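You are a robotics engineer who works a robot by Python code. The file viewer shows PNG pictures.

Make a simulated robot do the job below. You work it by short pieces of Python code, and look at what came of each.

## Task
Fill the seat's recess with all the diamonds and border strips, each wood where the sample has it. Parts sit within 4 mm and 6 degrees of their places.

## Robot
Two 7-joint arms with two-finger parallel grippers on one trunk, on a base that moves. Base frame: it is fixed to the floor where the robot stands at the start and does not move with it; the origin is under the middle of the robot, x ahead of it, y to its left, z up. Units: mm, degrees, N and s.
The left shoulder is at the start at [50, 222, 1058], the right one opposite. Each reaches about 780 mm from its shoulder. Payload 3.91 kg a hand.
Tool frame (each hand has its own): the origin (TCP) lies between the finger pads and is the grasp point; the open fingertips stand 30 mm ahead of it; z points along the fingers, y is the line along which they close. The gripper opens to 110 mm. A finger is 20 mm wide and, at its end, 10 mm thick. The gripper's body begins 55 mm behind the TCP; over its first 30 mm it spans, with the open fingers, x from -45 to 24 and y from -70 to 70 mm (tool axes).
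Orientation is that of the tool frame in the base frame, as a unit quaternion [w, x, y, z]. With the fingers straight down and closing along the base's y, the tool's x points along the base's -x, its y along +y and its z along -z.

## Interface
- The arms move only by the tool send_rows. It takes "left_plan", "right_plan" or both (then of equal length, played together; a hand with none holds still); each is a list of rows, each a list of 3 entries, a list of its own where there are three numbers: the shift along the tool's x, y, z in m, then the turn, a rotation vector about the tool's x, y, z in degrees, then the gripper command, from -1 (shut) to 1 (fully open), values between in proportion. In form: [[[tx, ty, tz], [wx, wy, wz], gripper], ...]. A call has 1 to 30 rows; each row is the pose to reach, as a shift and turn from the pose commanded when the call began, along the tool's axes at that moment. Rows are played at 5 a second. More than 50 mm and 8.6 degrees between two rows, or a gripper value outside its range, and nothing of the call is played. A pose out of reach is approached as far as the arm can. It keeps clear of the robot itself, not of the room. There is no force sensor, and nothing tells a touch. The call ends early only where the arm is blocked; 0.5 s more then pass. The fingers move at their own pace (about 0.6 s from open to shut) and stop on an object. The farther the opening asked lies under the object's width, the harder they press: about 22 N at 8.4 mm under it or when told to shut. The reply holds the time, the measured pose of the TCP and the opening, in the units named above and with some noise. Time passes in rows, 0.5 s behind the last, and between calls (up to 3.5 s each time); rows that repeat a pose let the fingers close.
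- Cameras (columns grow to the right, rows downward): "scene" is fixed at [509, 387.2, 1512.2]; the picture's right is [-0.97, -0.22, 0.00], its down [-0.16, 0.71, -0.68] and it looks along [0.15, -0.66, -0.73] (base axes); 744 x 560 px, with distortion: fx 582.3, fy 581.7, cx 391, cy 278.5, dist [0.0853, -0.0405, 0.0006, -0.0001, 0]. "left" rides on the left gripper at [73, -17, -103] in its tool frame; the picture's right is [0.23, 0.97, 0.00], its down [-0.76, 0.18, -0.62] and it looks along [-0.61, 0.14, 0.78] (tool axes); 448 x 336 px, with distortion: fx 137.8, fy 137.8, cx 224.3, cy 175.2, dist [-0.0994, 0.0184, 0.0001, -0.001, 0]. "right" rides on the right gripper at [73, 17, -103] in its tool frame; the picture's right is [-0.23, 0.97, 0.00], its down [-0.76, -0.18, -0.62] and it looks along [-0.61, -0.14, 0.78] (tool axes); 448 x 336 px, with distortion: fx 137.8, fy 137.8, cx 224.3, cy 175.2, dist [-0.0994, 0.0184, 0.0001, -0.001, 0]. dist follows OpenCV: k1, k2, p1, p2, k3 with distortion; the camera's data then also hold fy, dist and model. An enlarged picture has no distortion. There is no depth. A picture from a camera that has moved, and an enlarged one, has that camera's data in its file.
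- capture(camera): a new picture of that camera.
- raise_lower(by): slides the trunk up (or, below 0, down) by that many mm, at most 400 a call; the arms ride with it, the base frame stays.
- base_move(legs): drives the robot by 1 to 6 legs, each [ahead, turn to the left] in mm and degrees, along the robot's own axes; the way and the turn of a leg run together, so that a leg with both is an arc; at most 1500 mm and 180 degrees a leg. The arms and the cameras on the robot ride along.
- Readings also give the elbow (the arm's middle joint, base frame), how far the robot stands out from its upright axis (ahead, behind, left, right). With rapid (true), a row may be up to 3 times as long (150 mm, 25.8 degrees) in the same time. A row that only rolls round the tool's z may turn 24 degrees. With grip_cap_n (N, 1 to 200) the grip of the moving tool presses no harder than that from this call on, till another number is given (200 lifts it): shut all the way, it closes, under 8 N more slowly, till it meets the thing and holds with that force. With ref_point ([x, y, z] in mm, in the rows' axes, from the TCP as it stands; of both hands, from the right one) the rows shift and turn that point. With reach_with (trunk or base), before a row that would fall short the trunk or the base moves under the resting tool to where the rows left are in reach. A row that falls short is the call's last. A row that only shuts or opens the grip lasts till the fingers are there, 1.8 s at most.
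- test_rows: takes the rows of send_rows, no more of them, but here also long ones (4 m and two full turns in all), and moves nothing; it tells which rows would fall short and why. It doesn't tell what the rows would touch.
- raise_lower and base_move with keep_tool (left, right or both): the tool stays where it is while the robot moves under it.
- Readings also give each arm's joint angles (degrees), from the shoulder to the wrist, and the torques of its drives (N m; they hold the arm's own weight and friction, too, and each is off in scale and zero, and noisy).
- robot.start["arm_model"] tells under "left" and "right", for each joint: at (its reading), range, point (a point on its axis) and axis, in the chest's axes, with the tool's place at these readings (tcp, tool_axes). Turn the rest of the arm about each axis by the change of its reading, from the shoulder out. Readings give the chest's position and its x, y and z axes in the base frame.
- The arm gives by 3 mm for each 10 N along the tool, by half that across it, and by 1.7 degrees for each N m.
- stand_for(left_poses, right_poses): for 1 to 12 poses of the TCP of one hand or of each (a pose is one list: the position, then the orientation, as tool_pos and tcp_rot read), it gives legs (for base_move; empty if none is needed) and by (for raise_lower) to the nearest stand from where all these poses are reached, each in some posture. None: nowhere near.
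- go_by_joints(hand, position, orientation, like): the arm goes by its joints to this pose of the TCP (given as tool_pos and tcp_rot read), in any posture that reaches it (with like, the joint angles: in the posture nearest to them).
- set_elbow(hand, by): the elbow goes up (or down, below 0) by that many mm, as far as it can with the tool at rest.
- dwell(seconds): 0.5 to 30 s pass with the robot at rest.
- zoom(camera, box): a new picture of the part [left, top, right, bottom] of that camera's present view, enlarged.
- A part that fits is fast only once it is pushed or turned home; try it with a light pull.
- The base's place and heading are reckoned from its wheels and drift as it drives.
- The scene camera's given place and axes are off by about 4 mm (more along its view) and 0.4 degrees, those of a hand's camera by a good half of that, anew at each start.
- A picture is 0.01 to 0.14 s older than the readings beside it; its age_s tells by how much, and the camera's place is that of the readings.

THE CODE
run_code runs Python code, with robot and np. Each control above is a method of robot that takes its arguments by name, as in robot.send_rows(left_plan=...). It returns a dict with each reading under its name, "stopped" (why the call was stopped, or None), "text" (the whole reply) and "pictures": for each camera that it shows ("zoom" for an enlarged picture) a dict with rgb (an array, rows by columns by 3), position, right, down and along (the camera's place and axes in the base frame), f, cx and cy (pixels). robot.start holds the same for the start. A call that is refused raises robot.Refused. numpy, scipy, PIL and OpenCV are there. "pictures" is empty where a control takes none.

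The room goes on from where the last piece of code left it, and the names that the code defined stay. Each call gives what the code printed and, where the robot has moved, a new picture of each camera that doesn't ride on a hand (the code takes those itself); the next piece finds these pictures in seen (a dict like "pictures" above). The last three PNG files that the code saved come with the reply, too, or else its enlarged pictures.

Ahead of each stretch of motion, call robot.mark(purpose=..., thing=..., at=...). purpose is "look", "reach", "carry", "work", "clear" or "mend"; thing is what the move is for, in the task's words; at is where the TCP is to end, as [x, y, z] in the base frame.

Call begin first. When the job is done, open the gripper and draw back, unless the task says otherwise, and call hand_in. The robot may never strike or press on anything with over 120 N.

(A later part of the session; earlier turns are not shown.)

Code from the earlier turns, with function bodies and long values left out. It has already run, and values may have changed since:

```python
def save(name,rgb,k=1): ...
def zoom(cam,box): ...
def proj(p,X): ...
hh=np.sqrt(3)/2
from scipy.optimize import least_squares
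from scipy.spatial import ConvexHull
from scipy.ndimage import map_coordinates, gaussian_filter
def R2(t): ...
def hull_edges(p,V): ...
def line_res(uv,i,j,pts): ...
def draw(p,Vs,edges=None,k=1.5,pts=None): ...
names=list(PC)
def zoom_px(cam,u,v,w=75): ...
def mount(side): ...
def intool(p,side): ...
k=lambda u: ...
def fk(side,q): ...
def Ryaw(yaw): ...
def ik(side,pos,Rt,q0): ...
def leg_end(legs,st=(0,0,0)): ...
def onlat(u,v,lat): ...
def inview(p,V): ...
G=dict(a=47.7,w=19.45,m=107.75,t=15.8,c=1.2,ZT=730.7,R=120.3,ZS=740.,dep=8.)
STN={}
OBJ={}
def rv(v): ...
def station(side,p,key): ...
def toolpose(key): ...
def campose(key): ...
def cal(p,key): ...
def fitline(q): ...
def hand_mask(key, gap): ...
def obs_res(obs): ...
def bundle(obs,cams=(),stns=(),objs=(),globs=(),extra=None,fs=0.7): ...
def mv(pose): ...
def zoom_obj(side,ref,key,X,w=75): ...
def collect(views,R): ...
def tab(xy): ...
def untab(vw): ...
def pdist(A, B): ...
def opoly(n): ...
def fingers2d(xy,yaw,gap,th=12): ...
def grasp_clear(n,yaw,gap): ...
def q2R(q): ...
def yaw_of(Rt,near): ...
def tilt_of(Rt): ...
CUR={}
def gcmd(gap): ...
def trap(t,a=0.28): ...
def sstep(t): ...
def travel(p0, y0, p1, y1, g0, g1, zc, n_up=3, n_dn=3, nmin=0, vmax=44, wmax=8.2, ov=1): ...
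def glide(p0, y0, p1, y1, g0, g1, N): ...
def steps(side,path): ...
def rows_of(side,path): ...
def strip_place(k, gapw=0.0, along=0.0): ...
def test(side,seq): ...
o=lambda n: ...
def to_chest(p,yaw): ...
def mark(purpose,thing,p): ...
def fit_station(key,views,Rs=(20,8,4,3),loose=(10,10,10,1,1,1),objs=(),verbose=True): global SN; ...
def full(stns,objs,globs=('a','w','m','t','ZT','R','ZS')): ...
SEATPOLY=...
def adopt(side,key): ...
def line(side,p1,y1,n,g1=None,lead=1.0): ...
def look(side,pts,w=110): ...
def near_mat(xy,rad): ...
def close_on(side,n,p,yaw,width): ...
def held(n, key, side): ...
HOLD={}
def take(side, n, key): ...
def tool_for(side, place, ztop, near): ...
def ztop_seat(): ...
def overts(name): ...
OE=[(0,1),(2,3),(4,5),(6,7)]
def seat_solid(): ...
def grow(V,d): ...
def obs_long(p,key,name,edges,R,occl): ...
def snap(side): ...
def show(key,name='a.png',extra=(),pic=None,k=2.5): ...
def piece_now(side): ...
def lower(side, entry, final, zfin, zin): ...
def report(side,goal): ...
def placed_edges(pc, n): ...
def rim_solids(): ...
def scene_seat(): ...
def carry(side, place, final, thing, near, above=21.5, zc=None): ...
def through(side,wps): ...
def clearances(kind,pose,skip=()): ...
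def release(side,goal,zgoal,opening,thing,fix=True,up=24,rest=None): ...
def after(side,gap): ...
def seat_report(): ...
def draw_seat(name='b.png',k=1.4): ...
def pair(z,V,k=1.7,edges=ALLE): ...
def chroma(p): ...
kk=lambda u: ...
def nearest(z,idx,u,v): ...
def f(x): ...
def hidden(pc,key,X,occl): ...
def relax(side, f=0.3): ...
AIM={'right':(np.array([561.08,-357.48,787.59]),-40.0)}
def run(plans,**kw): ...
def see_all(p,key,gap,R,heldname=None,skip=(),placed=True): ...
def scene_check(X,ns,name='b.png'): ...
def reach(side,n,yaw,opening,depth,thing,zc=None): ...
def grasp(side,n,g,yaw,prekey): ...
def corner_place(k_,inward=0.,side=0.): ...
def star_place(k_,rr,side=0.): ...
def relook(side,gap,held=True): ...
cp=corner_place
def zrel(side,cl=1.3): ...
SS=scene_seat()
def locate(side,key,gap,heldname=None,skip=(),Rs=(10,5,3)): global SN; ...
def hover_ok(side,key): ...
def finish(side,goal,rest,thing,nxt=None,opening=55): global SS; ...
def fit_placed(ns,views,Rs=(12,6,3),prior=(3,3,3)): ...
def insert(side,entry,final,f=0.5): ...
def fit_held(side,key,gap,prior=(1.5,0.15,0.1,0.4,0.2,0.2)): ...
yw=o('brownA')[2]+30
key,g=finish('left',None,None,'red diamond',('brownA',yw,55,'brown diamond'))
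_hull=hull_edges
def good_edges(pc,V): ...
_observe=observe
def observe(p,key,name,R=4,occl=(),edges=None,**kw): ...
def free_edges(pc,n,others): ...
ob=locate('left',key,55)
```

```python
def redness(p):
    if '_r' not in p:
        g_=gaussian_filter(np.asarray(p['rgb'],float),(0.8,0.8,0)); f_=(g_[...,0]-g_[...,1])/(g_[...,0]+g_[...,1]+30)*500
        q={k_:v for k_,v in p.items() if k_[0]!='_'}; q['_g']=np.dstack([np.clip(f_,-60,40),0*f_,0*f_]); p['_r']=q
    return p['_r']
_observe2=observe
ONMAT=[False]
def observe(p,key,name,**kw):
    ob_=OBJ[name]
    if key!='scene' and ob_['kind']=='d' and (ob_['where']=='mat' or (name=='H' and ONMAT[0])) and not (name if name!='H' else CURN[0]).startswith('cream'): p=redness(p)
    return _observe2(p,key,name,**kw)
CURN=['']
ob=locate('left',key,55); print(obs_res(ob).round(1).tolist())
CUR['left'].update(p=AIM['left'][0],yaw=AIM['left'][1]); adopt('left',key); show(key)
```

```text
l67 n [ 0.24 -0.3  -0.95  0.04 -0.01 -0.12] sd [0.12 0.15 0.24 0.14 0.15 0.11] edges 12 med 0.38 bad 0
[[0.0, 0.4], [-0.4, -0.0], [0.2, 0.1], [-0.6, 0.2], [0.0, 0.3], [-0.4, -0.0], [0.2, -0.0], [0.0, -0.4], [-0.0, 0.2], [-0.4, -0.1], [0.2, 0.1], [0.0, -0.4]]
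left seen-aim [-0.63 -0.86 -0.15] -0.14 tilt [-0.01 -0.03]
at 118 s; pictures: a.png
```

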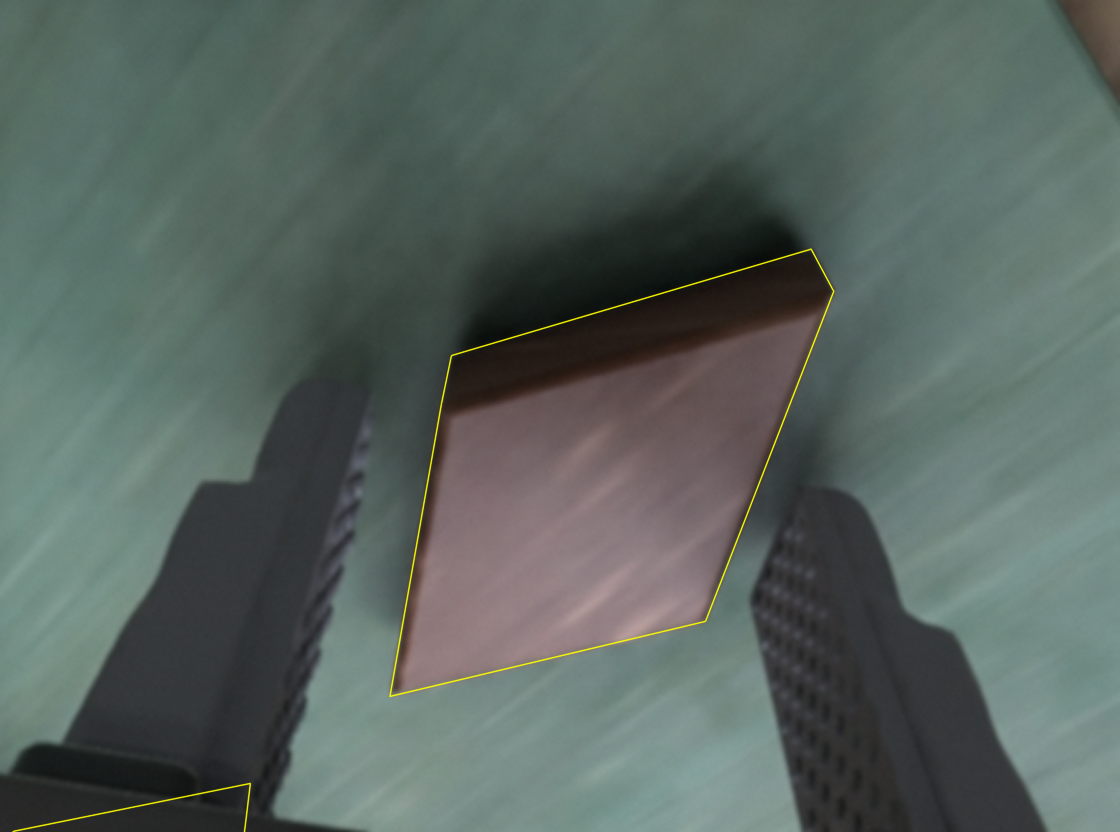

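```python
def redness(p):
    if '_r2' not in p:
        g_=gaussian_filter(np.asarray(p['rgb'],float),(0.8,0.8,0)); f_=(g_[...,0]-g_[...,1])/(g_[...,0]+g_[...,1]+30)*500
        q={k_:v for k_,v in p.items() if k_[0]!='_'}; q['_g']=np.dstack([np.clip(f_,-60,90),0*f_,0*f_]); p['_r2']=q
    return p['_r2']
ob=locate('left',key,55)
CUR['left'].update(p=AIM['left'][0],yaw=AIM['left'][1]); adopt('left',key)
def grasp(side,n,g,yaw,prekey,ztol=0.8):
    width=G['a']*hh
    c=CUR[side]; path=[]; e=np.array(g)-c['p']; moved=np.linalg.norm(e[:2])>2.2 or abs(e[2])>ztol or abs(yaw-c['yaw'])>1.0
    if moved: p=np.array(g,float); path.append((p,yaw,width+9))
    else: p,yaw=c['p'],c['yaw']
    path.append((p,yaw,width-7)); r=run({side:path})
    gap=r[side+'_finger_gap']
    if abs(gap-width)>3: raise RuntimeError('gap %s'%gap)
    key=snap(side)
    if moved: ob=locate(side,key,gap,skip=(n,)); adopt(side,key)
    take(side,n,key if moved else prekey); HOLD[side]['pose'][1]=0.15 if side=='right' else -0.05
    OBJ['H']=dict(kind='d',pose=HOLD[side]['pose'].copy(),where=('hand',key)); ONMAT[0]=True; CURN[0]=n
    fit_held(side,key,gap,prior=(1.5,0.1,0.1,0.5,0.2,0.2)); ONMAT[0]=False
    HOLD[side]['pose'][[0,3]]=OBJ['H']['pose'][[0,3]]
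    return key,gap
def insert(side,entry,final,f=0.5,cl=-0.2):
    relax(side,f); zr=zrel(side,cl); entry=np.array(entry);final=np.array(final); m=lambda s:entry+(final-entry)*s
    r=through(side,[(m(0),19.5),(m(0),14.5),(m(0.3),zr+4.5),(m(0.9),zr+1.5),(m(1),zr)])
    key=relook(side,r[side+'_finger_gap']); ps,z_=piece_now(side); print('finger clearance',round(CUR[side]['p'][2]-30-ztop_seat(),2),clearances('d',ps)); return key
g=np.r_[o('brownA')[:2],G['ZT']+24.7]
key,gap=grasp('left','brownA',g,yw,key,ztol=1.0)
print(clearances('d',cp(2,2.6,0.5)))
key=carry('left',cp(2,2.6),cp(2),'brown diamond',-100,above=23.5); show(key,'c.png',extra=('H',))
if hover_ok('left',key):
    key=insert('left',cp(2,2.6),cp(2,-0.8)); report('left',cp(2)); show(key,extra=('H',))
```

```text
l67 n [ 0.14 -0.29 -0.78  0.06 -0.02 -0.15] sd [0.12 0.15 0.24 0.14 0.15 0.11] edges 12 med 0.43 bad 0
left seen-aim [-0.73 -0.85  0.02] -0.16 tilt [-0.   -0.01]
left t 118.8 aim [749.87  57.02 755.99] -67.81 read-aim [ 0.13 -0.72  0.11] 0.15 tilt [ 0.41 -0.  ] gap 40.2 q [73.8, 59.5, -88.9, 80.8, 83.6, -75.6, -36.3] chest [215.0, -244.0, 1064.4]
held brownA [  0.52   0.   150.   -24.02   0.     0.  ] -1.0
in hand [0.04 0.02 0.03 0.65 0.03 0.08] sd [0.14 0.08 0.09 0.23 0.19 0.19] edges 9 med 0.14
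{'redC': 1.03, 's3': 2.16, 's4': 1.74}
(15, np.float64(42.7), np.float64(3.9))
left t 122.2 aim [ 565.48 -243.06  796.68] -99.99 read-aim [ 1.12 -0.84 -0.68] 0.43 tilt [-0.06  0.25] gap 40.2 q [78.2, 27.4, -93.2, 114.7, 76.9, -86.8, -2.3] chest [215.1, -244.0, 1064.8]
l69 n [ 1.45 -1.32 -1.4   0.    0.05  0.03] sd [0.09 0.14 0.14 0.08 0.04 0.02] edges 30 med 0.32 bad 4
in hand [-0.47  0.03 -0.03 -0.44 -0.05 -0.06] sd [0.13 0.1  0.09 0.24 0.19 0.19] edges 8 med 0.11
left seen-aim [ 1.7  -0.56 -0.88] 0.45 tilt [-0.1   0.23]
left t 123.3 aim [ 562.87 -240.88  779.61] -99.99 read-aim [ 1.23 -1.22  1.89] -0.14 tilt [0. 0.] gap 40.2 q [76.7, 27.6, -94.4, 114.5, 74.9, -85.4, -2.8] chest [215.0, -244.1, 1064.9]
l70 n [ 0.96 -0.33 -1.61  0.06  0.01 -0.06] sd [0.11 0.17 0.14 0.1  0.05 0.03] edges 25 med 0.3 bad 4
in hand [-1.02 -0.01 -0.06 -0.79 -0.1  -0.12] sd [0.16 0.11 0.09 0.26 0.19 0.19] edges 8 med 0.45
left seen-aim [ 2.24 -1.45  2.47] -0.06 tilt [-0.07  0.14]
finger clearance 2.27 {'redC': 2.2, 's3': 1.06, 's4': 1.44}
piece-goal (own axes) [-0.36  1.79] turn -0.06 above floor 8.9
at 123 s; pictures: scene, c.png, a.png
```

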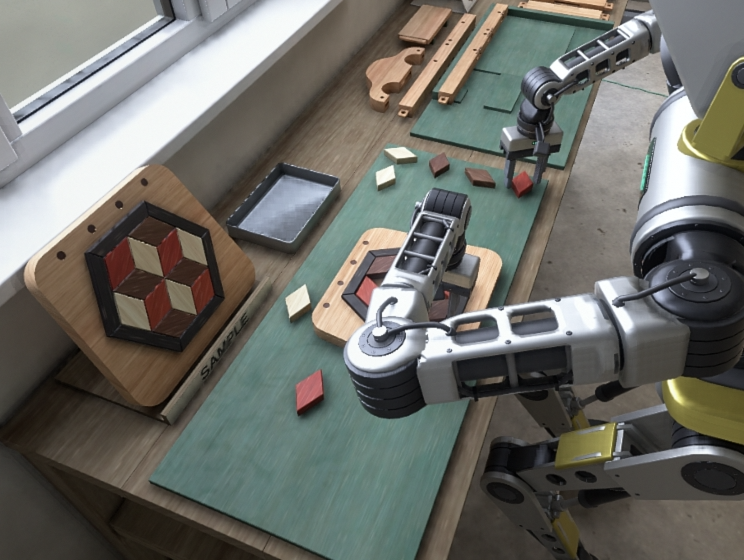

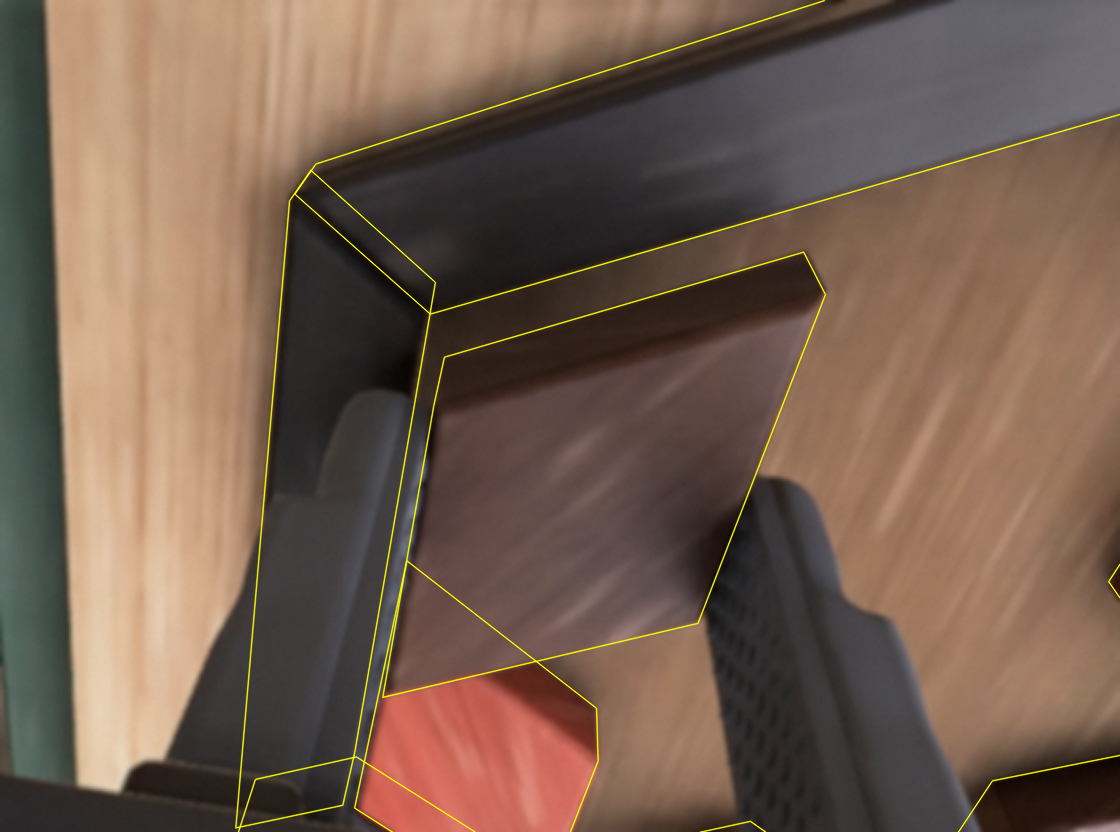

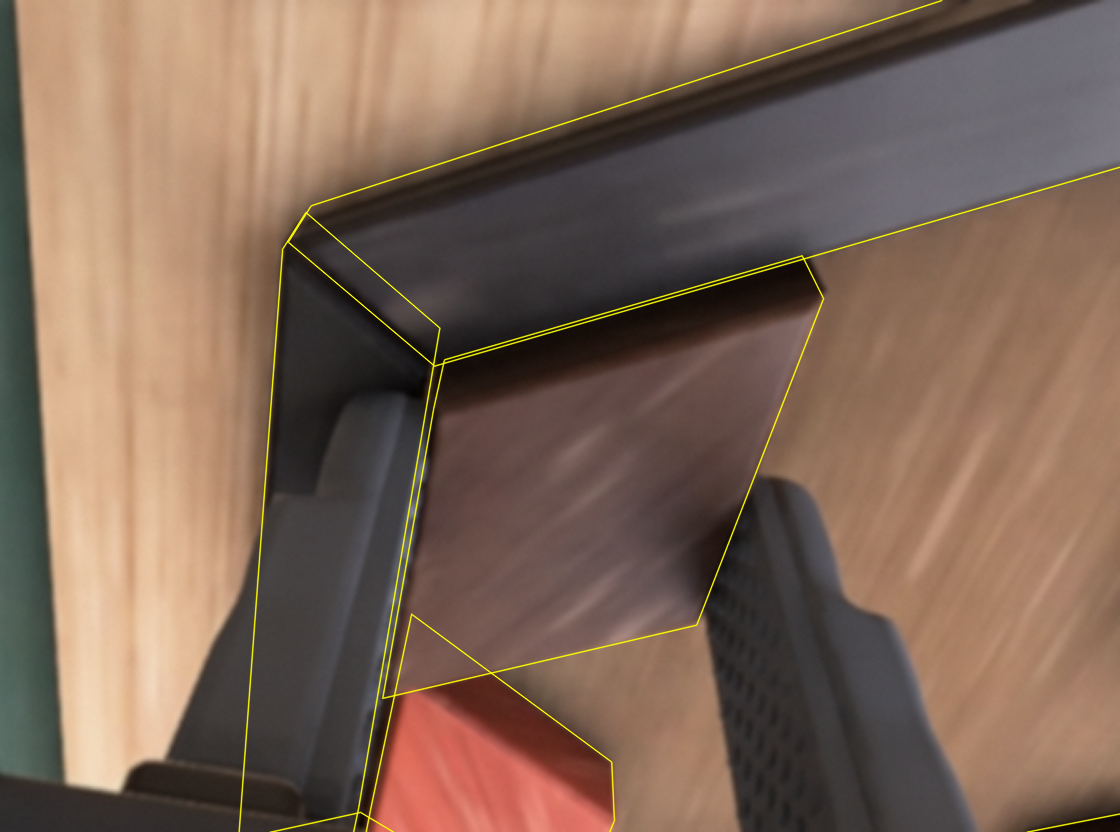

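```python
def finish(side,goal,rest,thing,nxt=None,opening=55,cl=0.5):
    n=HOLD[side]['n']
    r=release(side,goal,ztop_seat()+zrel(side,cl),opening,thing,rest=rest,up=20,fix=goal is not None)
    keyup=after(side,opening); show(keyup,'c.png'); out=None
    if nxt:
        m,yaw,op,th=nxt
        out=reach(side,m,yaw,op,5.3,th,zc=max(CUR[side]['p'][2],795)); show(out[0])
    global SS
    SS=scene_seat()
    ob=fit_placed([n],[(p,'scene',None) for p in SS]+[(STN[keyup]['mid'],keyup,opening)])
    print('  ',n,tab(o(n)),clearances('d',o(n),skip=(n,))); draw_seat(); return out
yw=o('creamA')[2]+30; print(grasp_clear('creamA',yw,50))
test('left',[(o('creamA'),797,yw),(o('creamA'),756,yw),(o('creamA'),812,yw),(cp(1),812,20),(cp(1),780,20),(o('redA'),800,-69),(o('redA'),756,-69)])
key,g=finish('left',cp(2,0.6),cp(2,0.8),'brown diamond',('creamA',yw,50,'cream diamond'))
```

```text
(5.3, 'seat')
left every row is in reach
left t 125.1 aim [ 563.95 -241.78  800.31] -99.99 read-aim [-3.15  1.38 -2.51] 0.02 tilt [ 0.47 -0.2 ] gap 55.3 q [78.1, 28.3, -92.9, 116.6, 76.3, -87.0, -1.8] chest [215.1, -244.0, 1064.7]
l71 n [ 0.03  0.33 -0.09 -0.13  0.05  0.03] sd [0.13 0.18 0.17 0.1  0.05 0.03] edges 29 med 0.35 bad 4
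left seen-aim [-1.29  2.33 -2.69] -0.02 tilt [ 0.46 -0.26]
(11, np.float64(40.8), np.float64(6.3)) clear (5.3, 'seat')
left t 127.6 aim [ 807.34 -234.41  756.66] -62.17 read-aim [-1.04 -2.09  0.34] 0.07 tilt [-0.26  0.02] gap 49.9 q [76.2, 8.7, -86.4, 43.0, 79.7, -81.2, -18.3] chest [214.1, -242.0, 1065.7]
l72 n [-0.36 -0.07 -1.72 -0.11 -0.01 -0.09] sd [0.08 0.11 0.15 0.09 0.08 0.05] edges 18 med 0.28 bad 4
left seen-aim [-0.74 -1.56 -0.06] -0.12 tilt [-0.22 -0.03]
brownA moved (own axes) [0.54 1.67] 2.99 sd [0.22 0.33 0.68] edges 2 med 0.17
   brownA [-61.58  34.93] {'redC': -0.41, 's3': 0.24, 's4': 1.02}
at 128 s; pictures: scene, c.png, a.png, b.png
```

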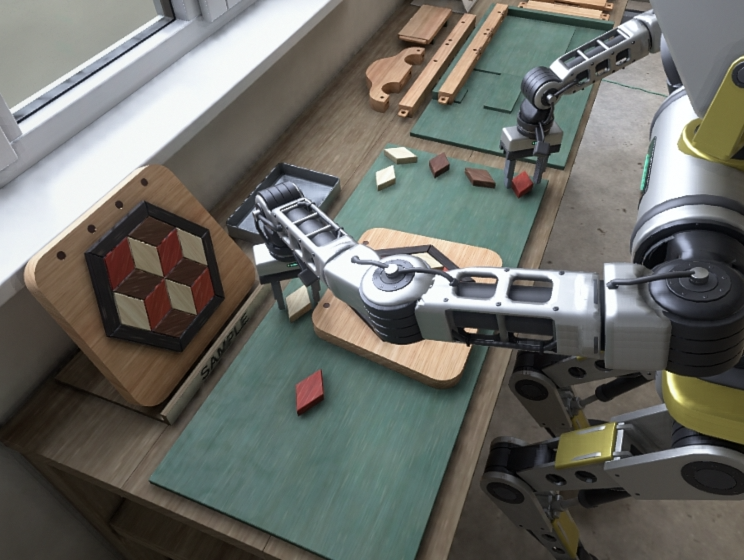

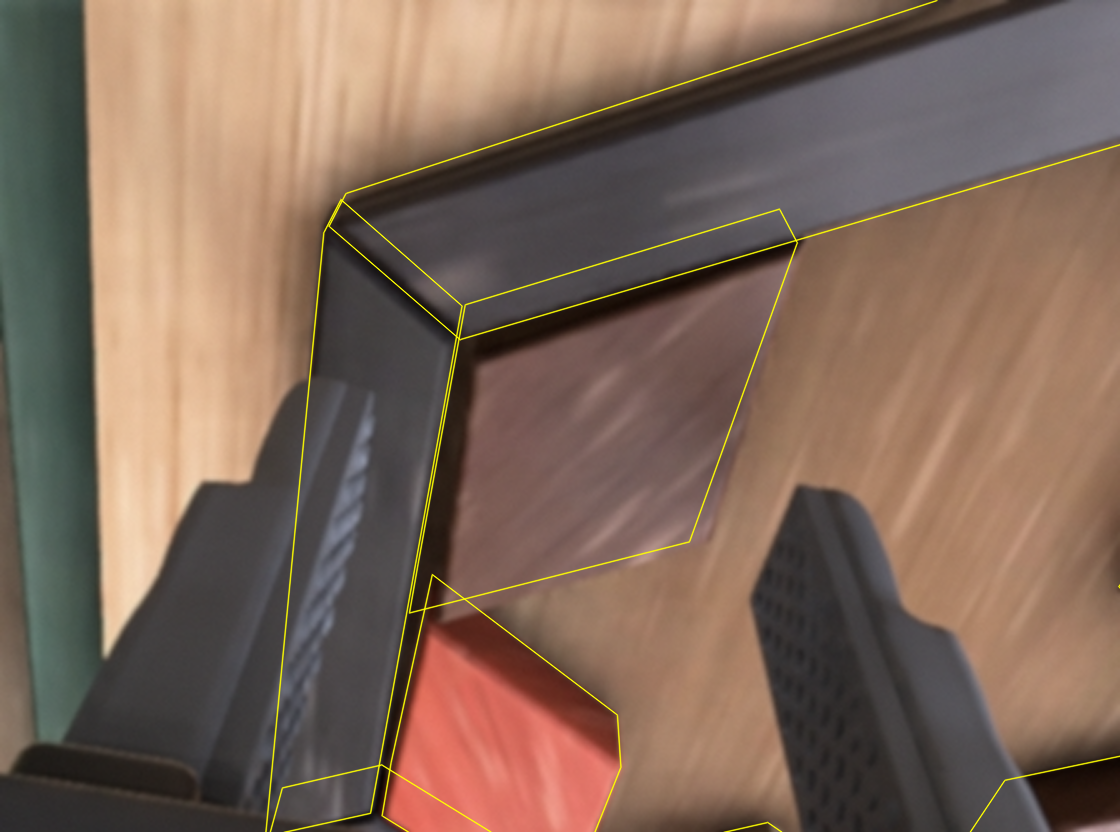

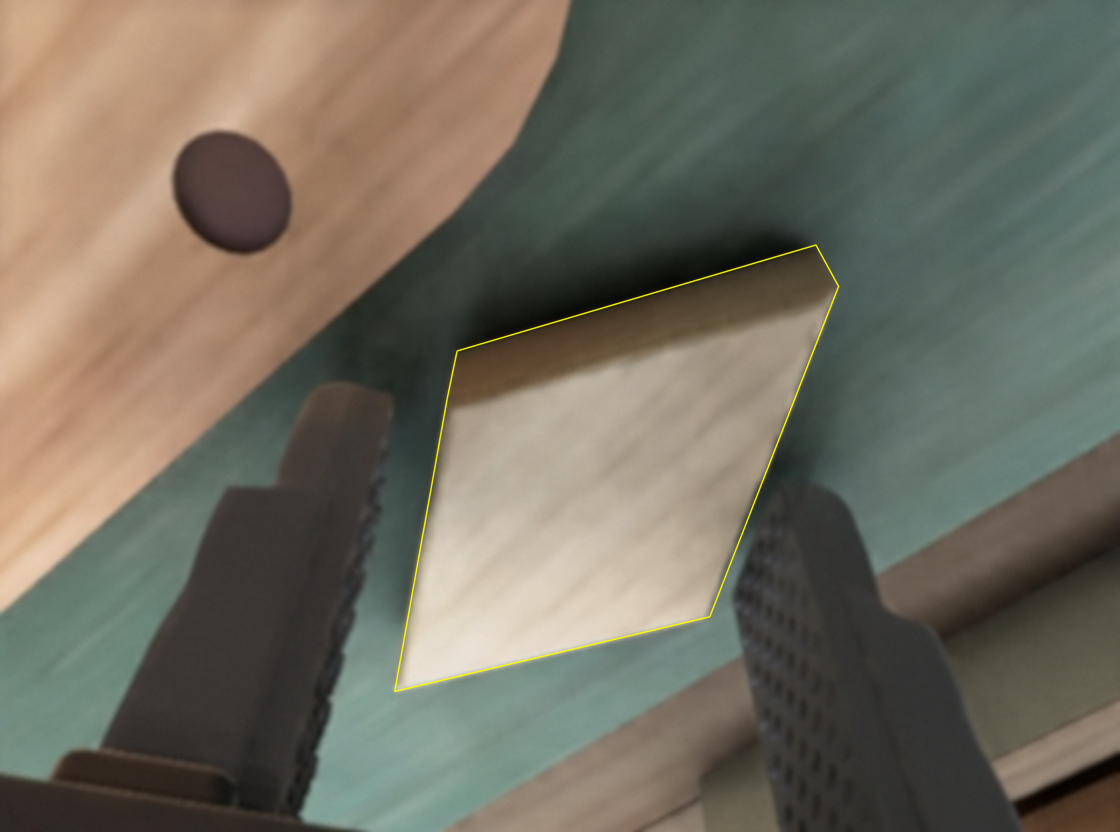

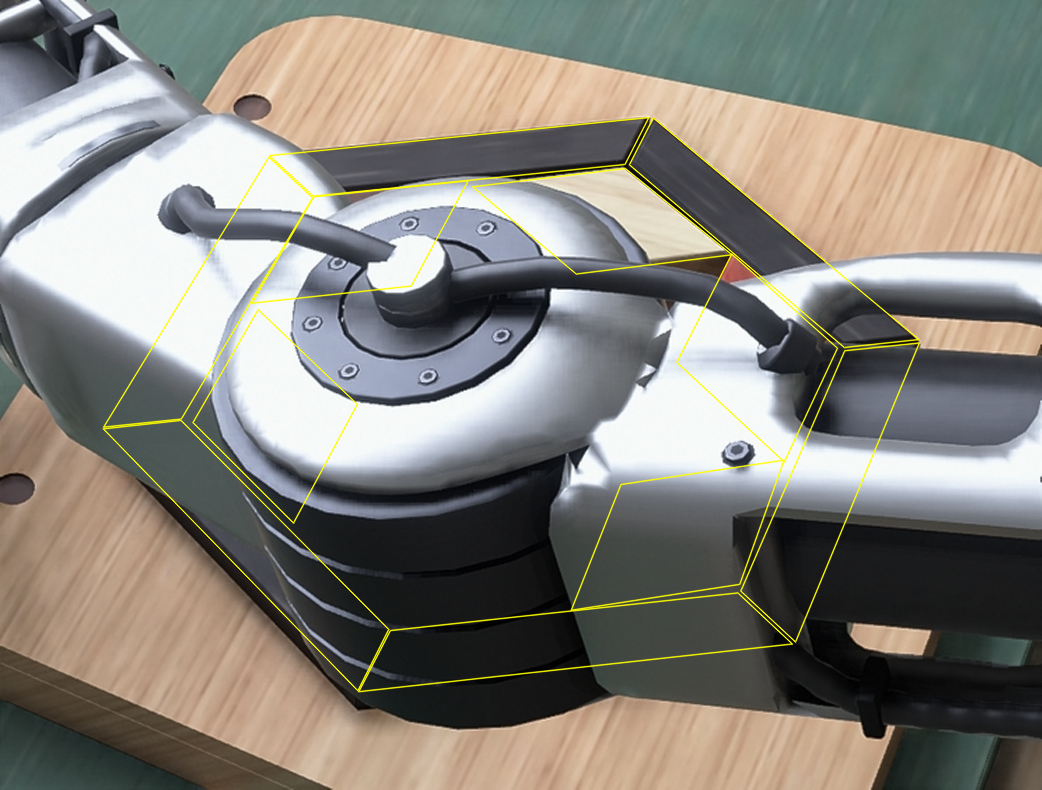

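```python
def fit_pts(n,pic,key_,pts,k=2.5):
    pc=cal(pic,key_); V=overts(n); uv=proj(pc,V); P=[(np.array(q[:2])+.5)/k-.5 for q in pts]
    idx=[min(range(q[2]*4,q[2]*4+4),key=lambda i:np.linalg.norm(uv[i]-p_)) for q,p_ in zip(pts,P)]
    def f(x): OBJ[n]['pose']=x; return (proj(pc,overts(n)[idx])-np.array(P)).ravel()
    s=least_squares(f,o(n).copy()); OBJ[n]['pose']=s.x; print(n,s.fun)
fit_pts('brownA',STN['l71']['mid'],'l71',[(800,241,1),(713,541,1),(474,364,0),(436,622,1)])
print(clearances('d',o('brownA'),skip=('brownA',)),R2(-cp(2)[2])@(o('brownA')[:2]-cp(2)[:2]),o('brownA')[2]-cp(2)[2])
for a_ in ((2.6,0),(2.6,0.3),(1.5,0.3),(0,0)): print(a_,clearances('d',cp(1,*a_)))
show('l71','c.png')
```

```text
brownA [ 0.75 -1.38 -1.44 -0.02  0.95  0.89 -0.57  1.  ]
{'redC': 1.06, 's3': -0.07, 's4': 2.26} [-0.91  3.12] 3.251499034485562
(2.6, 0) {'brownA': 0.91, 'redB': -1.68, 's2': 1.76, 's3': 1.76}
(2.6, 0.3) {'brownA': 0.61, 'redB': -1.53, 's2': 1.91, 's3': 1.61}
(1.5, 0.3) {'brownA': 0.67, 'redB': -0.57, 's2': 0.96, 's3': 0.66}
(0, 0) {'brownA': 1.28, 'redB': 0.58, 's2': -0.49, 's3': -0.5}
at 128 s; pictures: c.png
```

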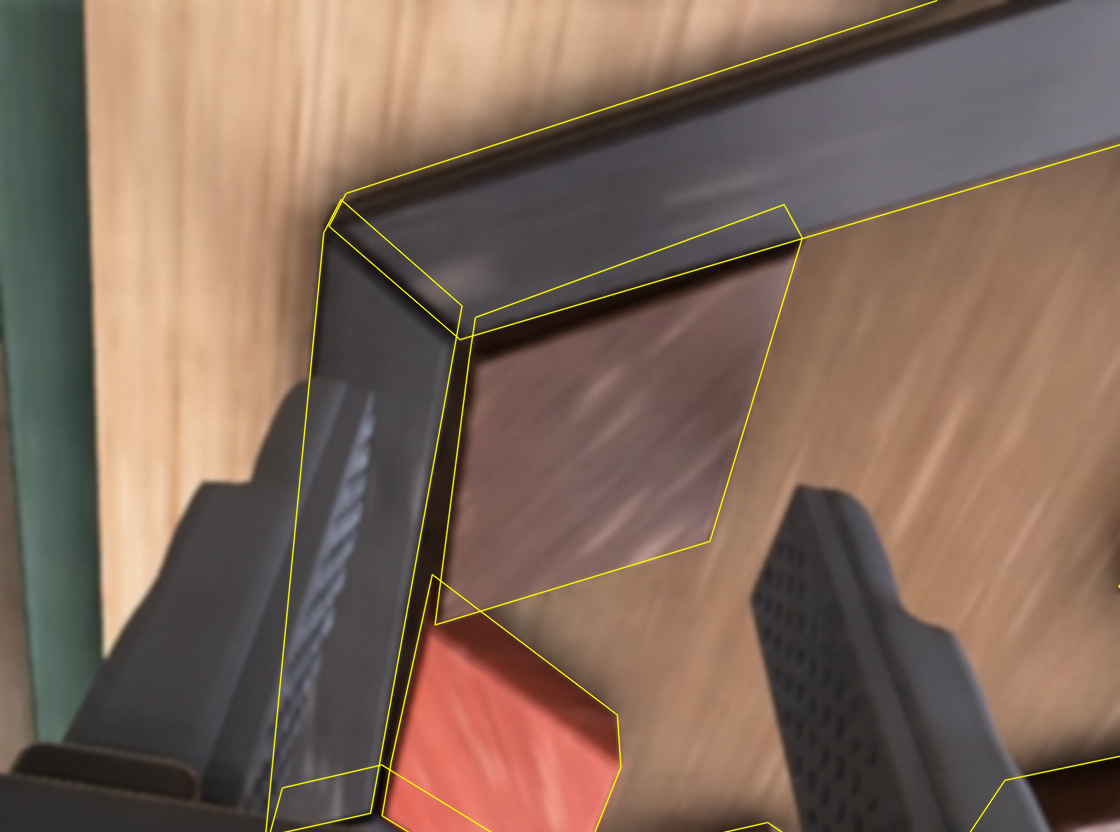

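```python
def cpr(k_,inw,side,rot): q=cp(k_,inw,side); q[2]+=rot; return q
for a_ in ((26,1.3,-20),(26,1.3,-22),(22,1.2,-16),(16,1.0,-11),(10,0.6,-6),(5,0.2,-2),(2,0,0),(0.5,0,0)): print(a_,clearances('d',cpr(1,*a_)))
g=np.r_[o('creamA')[:2],G['ZT']+24.7]
key,gap=grasp('left','creamA',g,yw,key)
key=carry('left',cpr(1,26,1.3,-21),cp(1),'cream diamond',0,above=23.5); show(key,'a.png',extra=('H',)); save('b.png',STN[key]['ref']['rgb'],2.5)
```

```text
(26, 1.3, -20) {'brownA': 1.54, 'redB': 2.18}
(26, 1.3, -22) {'brownA': 2.12, 'redB': 2.7}
(22, 1.2, -16) {'brownA': 0.83, 'redB': 1.14}
(16, 1.0, -11) {'brownA': 0.34, 'redB': 0.03}
(10, 0.6, -6) {'brownA': 0.35, 'redB': -0.98, 's3': 4.43}
(5, 0.2, -2) {'brownA': 0.68, 'redB': -1.64, 's2': 3.55, 's3': 2.66}
(2, 0, 0) {'brownA': 0.94, 'redB': -1.16, 's2': 1.24, 's3': 1.24}
(0.5, 0, 0) {'brownA': 1.03, 'redB': 0.14, 's2': -0.06, 's3': -0.06}
left t 128.5 aim [ 806.6  -235.98  756.6 ] -62.29 read-aim [-0.2  -0.22  0.1 ] 0.19 tilt [-0.2   0.12] gap 40.4 q [76.2, 8.9, -86.4, 43.3, 79.5, -81.2, -18.1] chest [214.1, -242.0, 1065.7]
held creamA [  1.01   0.   150.   -24.64   0.     0.  ] -1.47
in hand [0.32 0.16 0.14 0.06 0.19 0.22] sd [0.17 0.08 0.1  0.27 0.2  0.19] edges 9 med 0.34
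(14, np.float64(23.8), np.float64(8.2))
left t 131.5 aim [ 628.   -241.24  797.89] -0.99 read-aim [-0.1   0.34 -1.39] 0.08 tilt [ 0.11 -0.23] gap 40.4 q [76.9, 27.7, -88.3, 103.3, 77.5, -88.3, 84.0] chest [214.4, -242.6, 1061.5]
l74 n [-0.45 -0.04 -0.36 -0.02  0.1  -0.11] sd [0.11 0.09 0.08 0.04 0.07 0.04] edges 38 med 0.38 bad 3
in hand [-0.35  0.47  0.16  0.04  0.21  0.26] sd [0.16 0.11 0.1  0.27 0.19 0.19] edges 9 med 0.6
left seen-aim [-0.32 -0.03 -0.8 ] 0.03 tilt [ 0.11 -0.1 ]
at 132 s; pictures: scene, a.png, b.png
```

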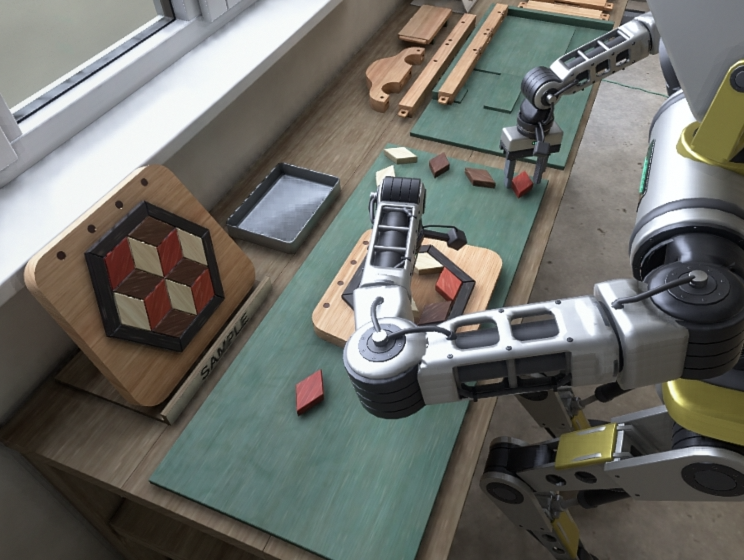

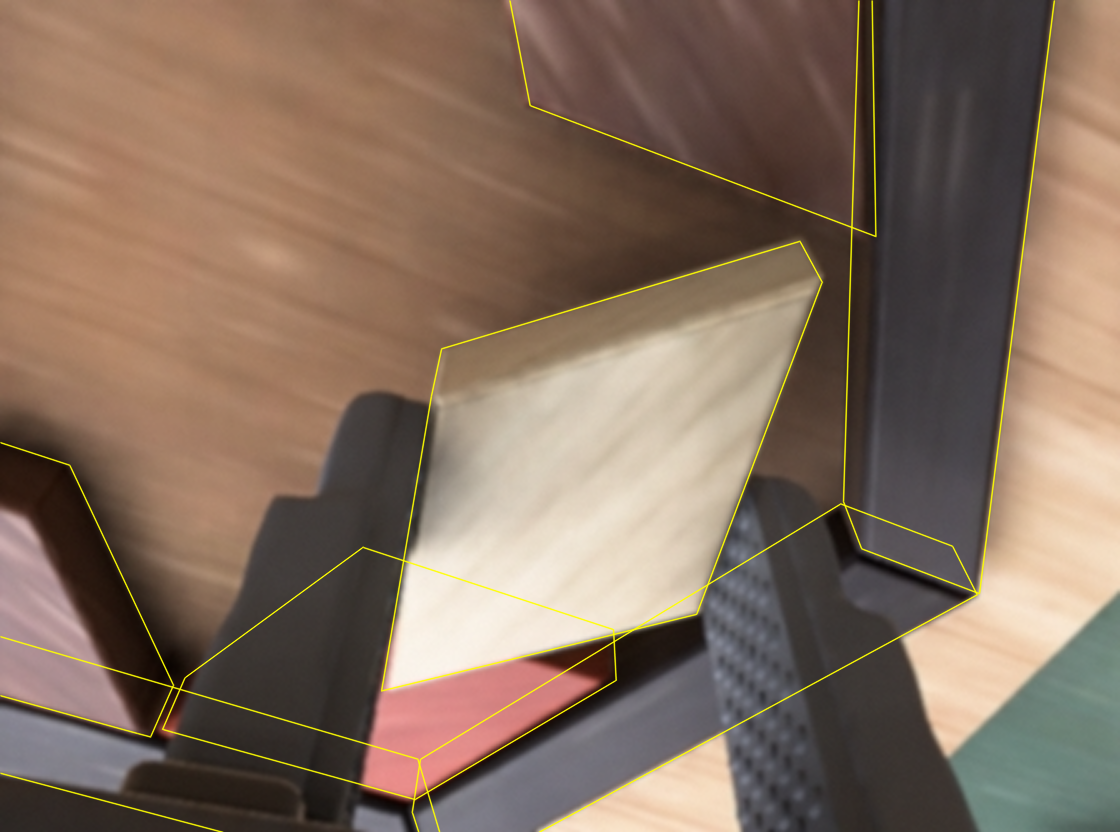

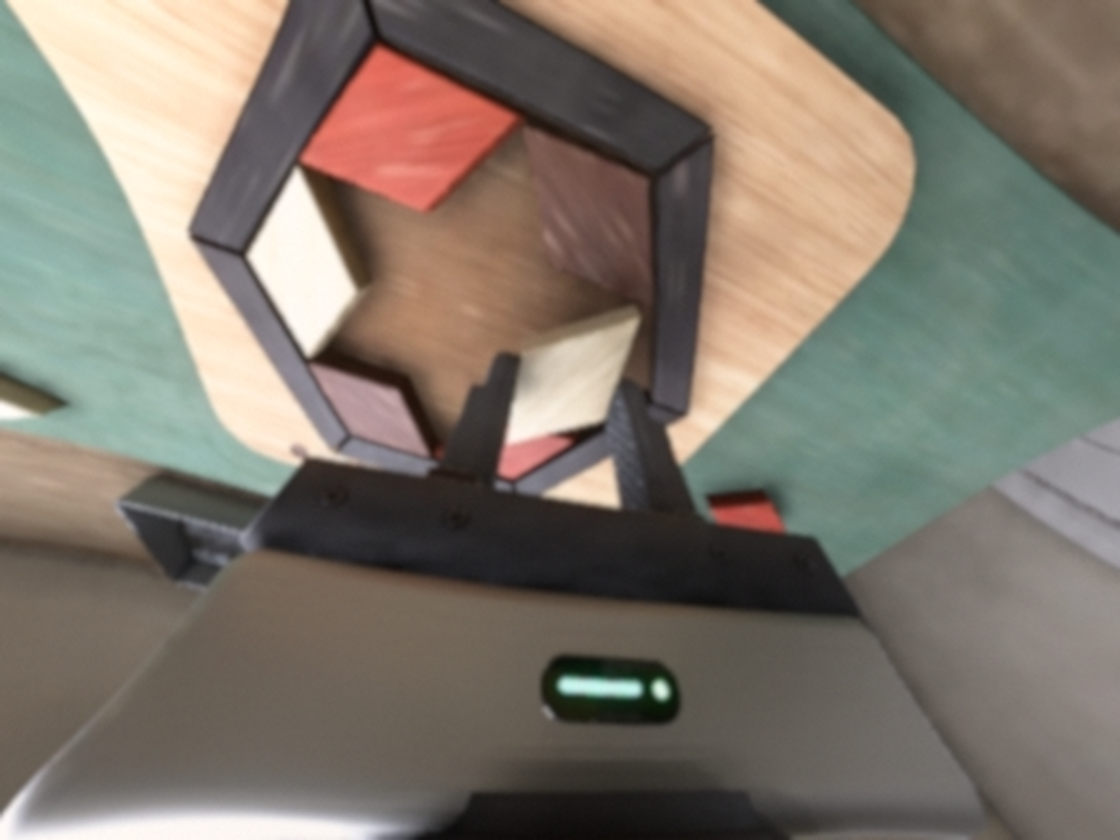

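```python
relax('left',0.5); zr=zrel('left',0.3)
r=through('left',[(cpr(1,26,1.3,-21),19.5),(cpr(1,26,1.3,-21),14),(cpr(1,25,1.3,-19.5),zr+4),(cpr(1,21,1.2,-15),zr+2),(cpr(1,14,0.8,-9),zr+1.5),(cpr(1,7,0.3,-3.5),zr+1),(cpr(1,2.2,0,-0.5),zr+0.4),(cpr(1,0.0,0,0),zr)])
key=relook('left',40.4); report('left',cp(1)); print('finger clearance',round(CUR['left']['p'][2]-30-ztop_seat(),2),clearances('d',piece_now('left')[0])); show(key,extra=('H',)); save('b.png',STN[key]['ref']['rgb'],2.5)
```

```text
left t 133.4 aim [ 633.73 -215.38  780.11] 20.01 read-aim [-1.03 -2.62  1.49] 0.28 tilt [-0.17 -0.38] gap 40.4 q [73.5, 31.9, -86.9, 104.3, 75.1, -87.5, 101.8] chest [214.2, -242.7, 1061.5]
l75 n [ 1.24  4.1  -1.   -0.04 -0.07 -0.35] sd [0.14 0.16 0.14 0.09 0.07 0.06] edges 21 med 0.22 bad 1
in hand [-0.31  0.39  0.14  0.19  0.18  0.24] sd [0.16 0.11 0.1  0.27 0.2  0.2 ] edges 9 med 0.55
left seen-aim [1.87 1.82 1.49] -0.13 tilt [-0.01 -0.46]
piece-goal (own axes) [-1.56 -1.92] turn -0.13 above floor 7.22
finger clearance 1.79 {'brownA': 3.8, 'redB': 1.4, 's2': -2.96, 's3': -1.36}
at 133 s; pictures: scene, a.png, b.png
```

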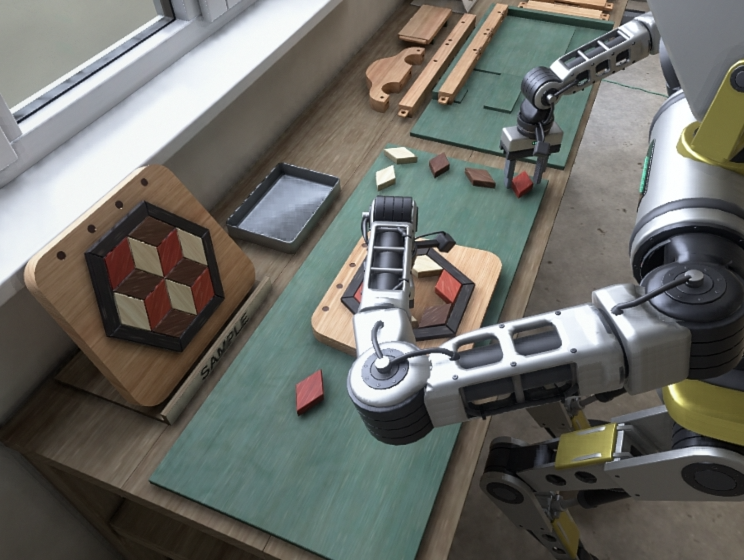

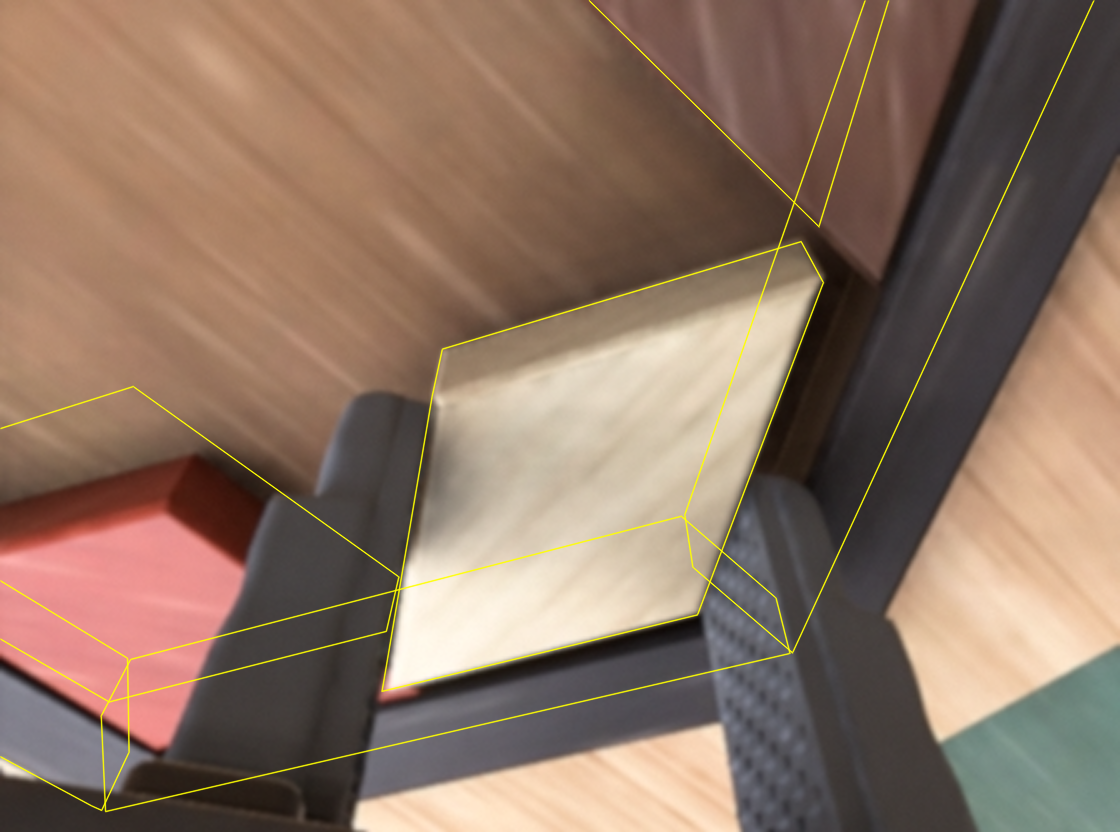

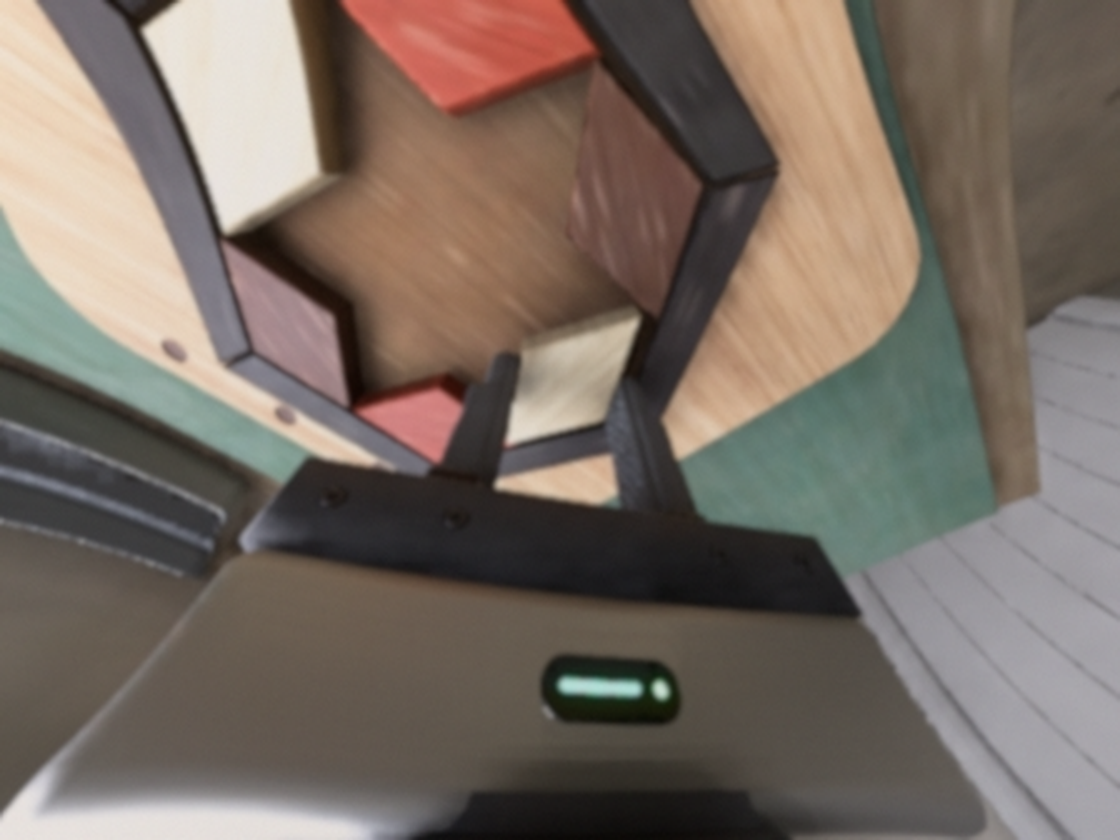

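```python
def move_seat(hn):
    h0=o('hex').copy()
    for n in names:
        if OBJ[n]['where']=='seat':
            OBJ[n]['pose']=np.r_[R2(hn[2]-h0[2])@(o(n)[:2]-h0[:2])+hn[:2],o(n)[2]+hn[2]-h0[2]]
    global SEATPOLY
    SEATPOLY=(SEATPOLY-h0[:2])@R2(hn[2]-h0[2]).T+hn[:2]; OBJ['hex']['pose']=np.array(hn,float)
HEX0=o('hex').copy()
zs1=zoom('scene',[300,215,520,395]); save('a.png',draw(cal(zs1,'scene'),[overts('out')],edges=OE,k=1.6))
TT=[zoom('scene',b) for b in ([400,225,524,318],[400,290,524,383],[295,270,419,363],[320,205,444,298])]
save('b.png',np.vstack([np.hstack([draw(cal(t,'scene'),[overts('out')],edges=OE,k=0.9) for t in TT[i:i+2]]) for i in (0,2)]))
```

```text
at 133 s; pictures: a.png, b.png
```

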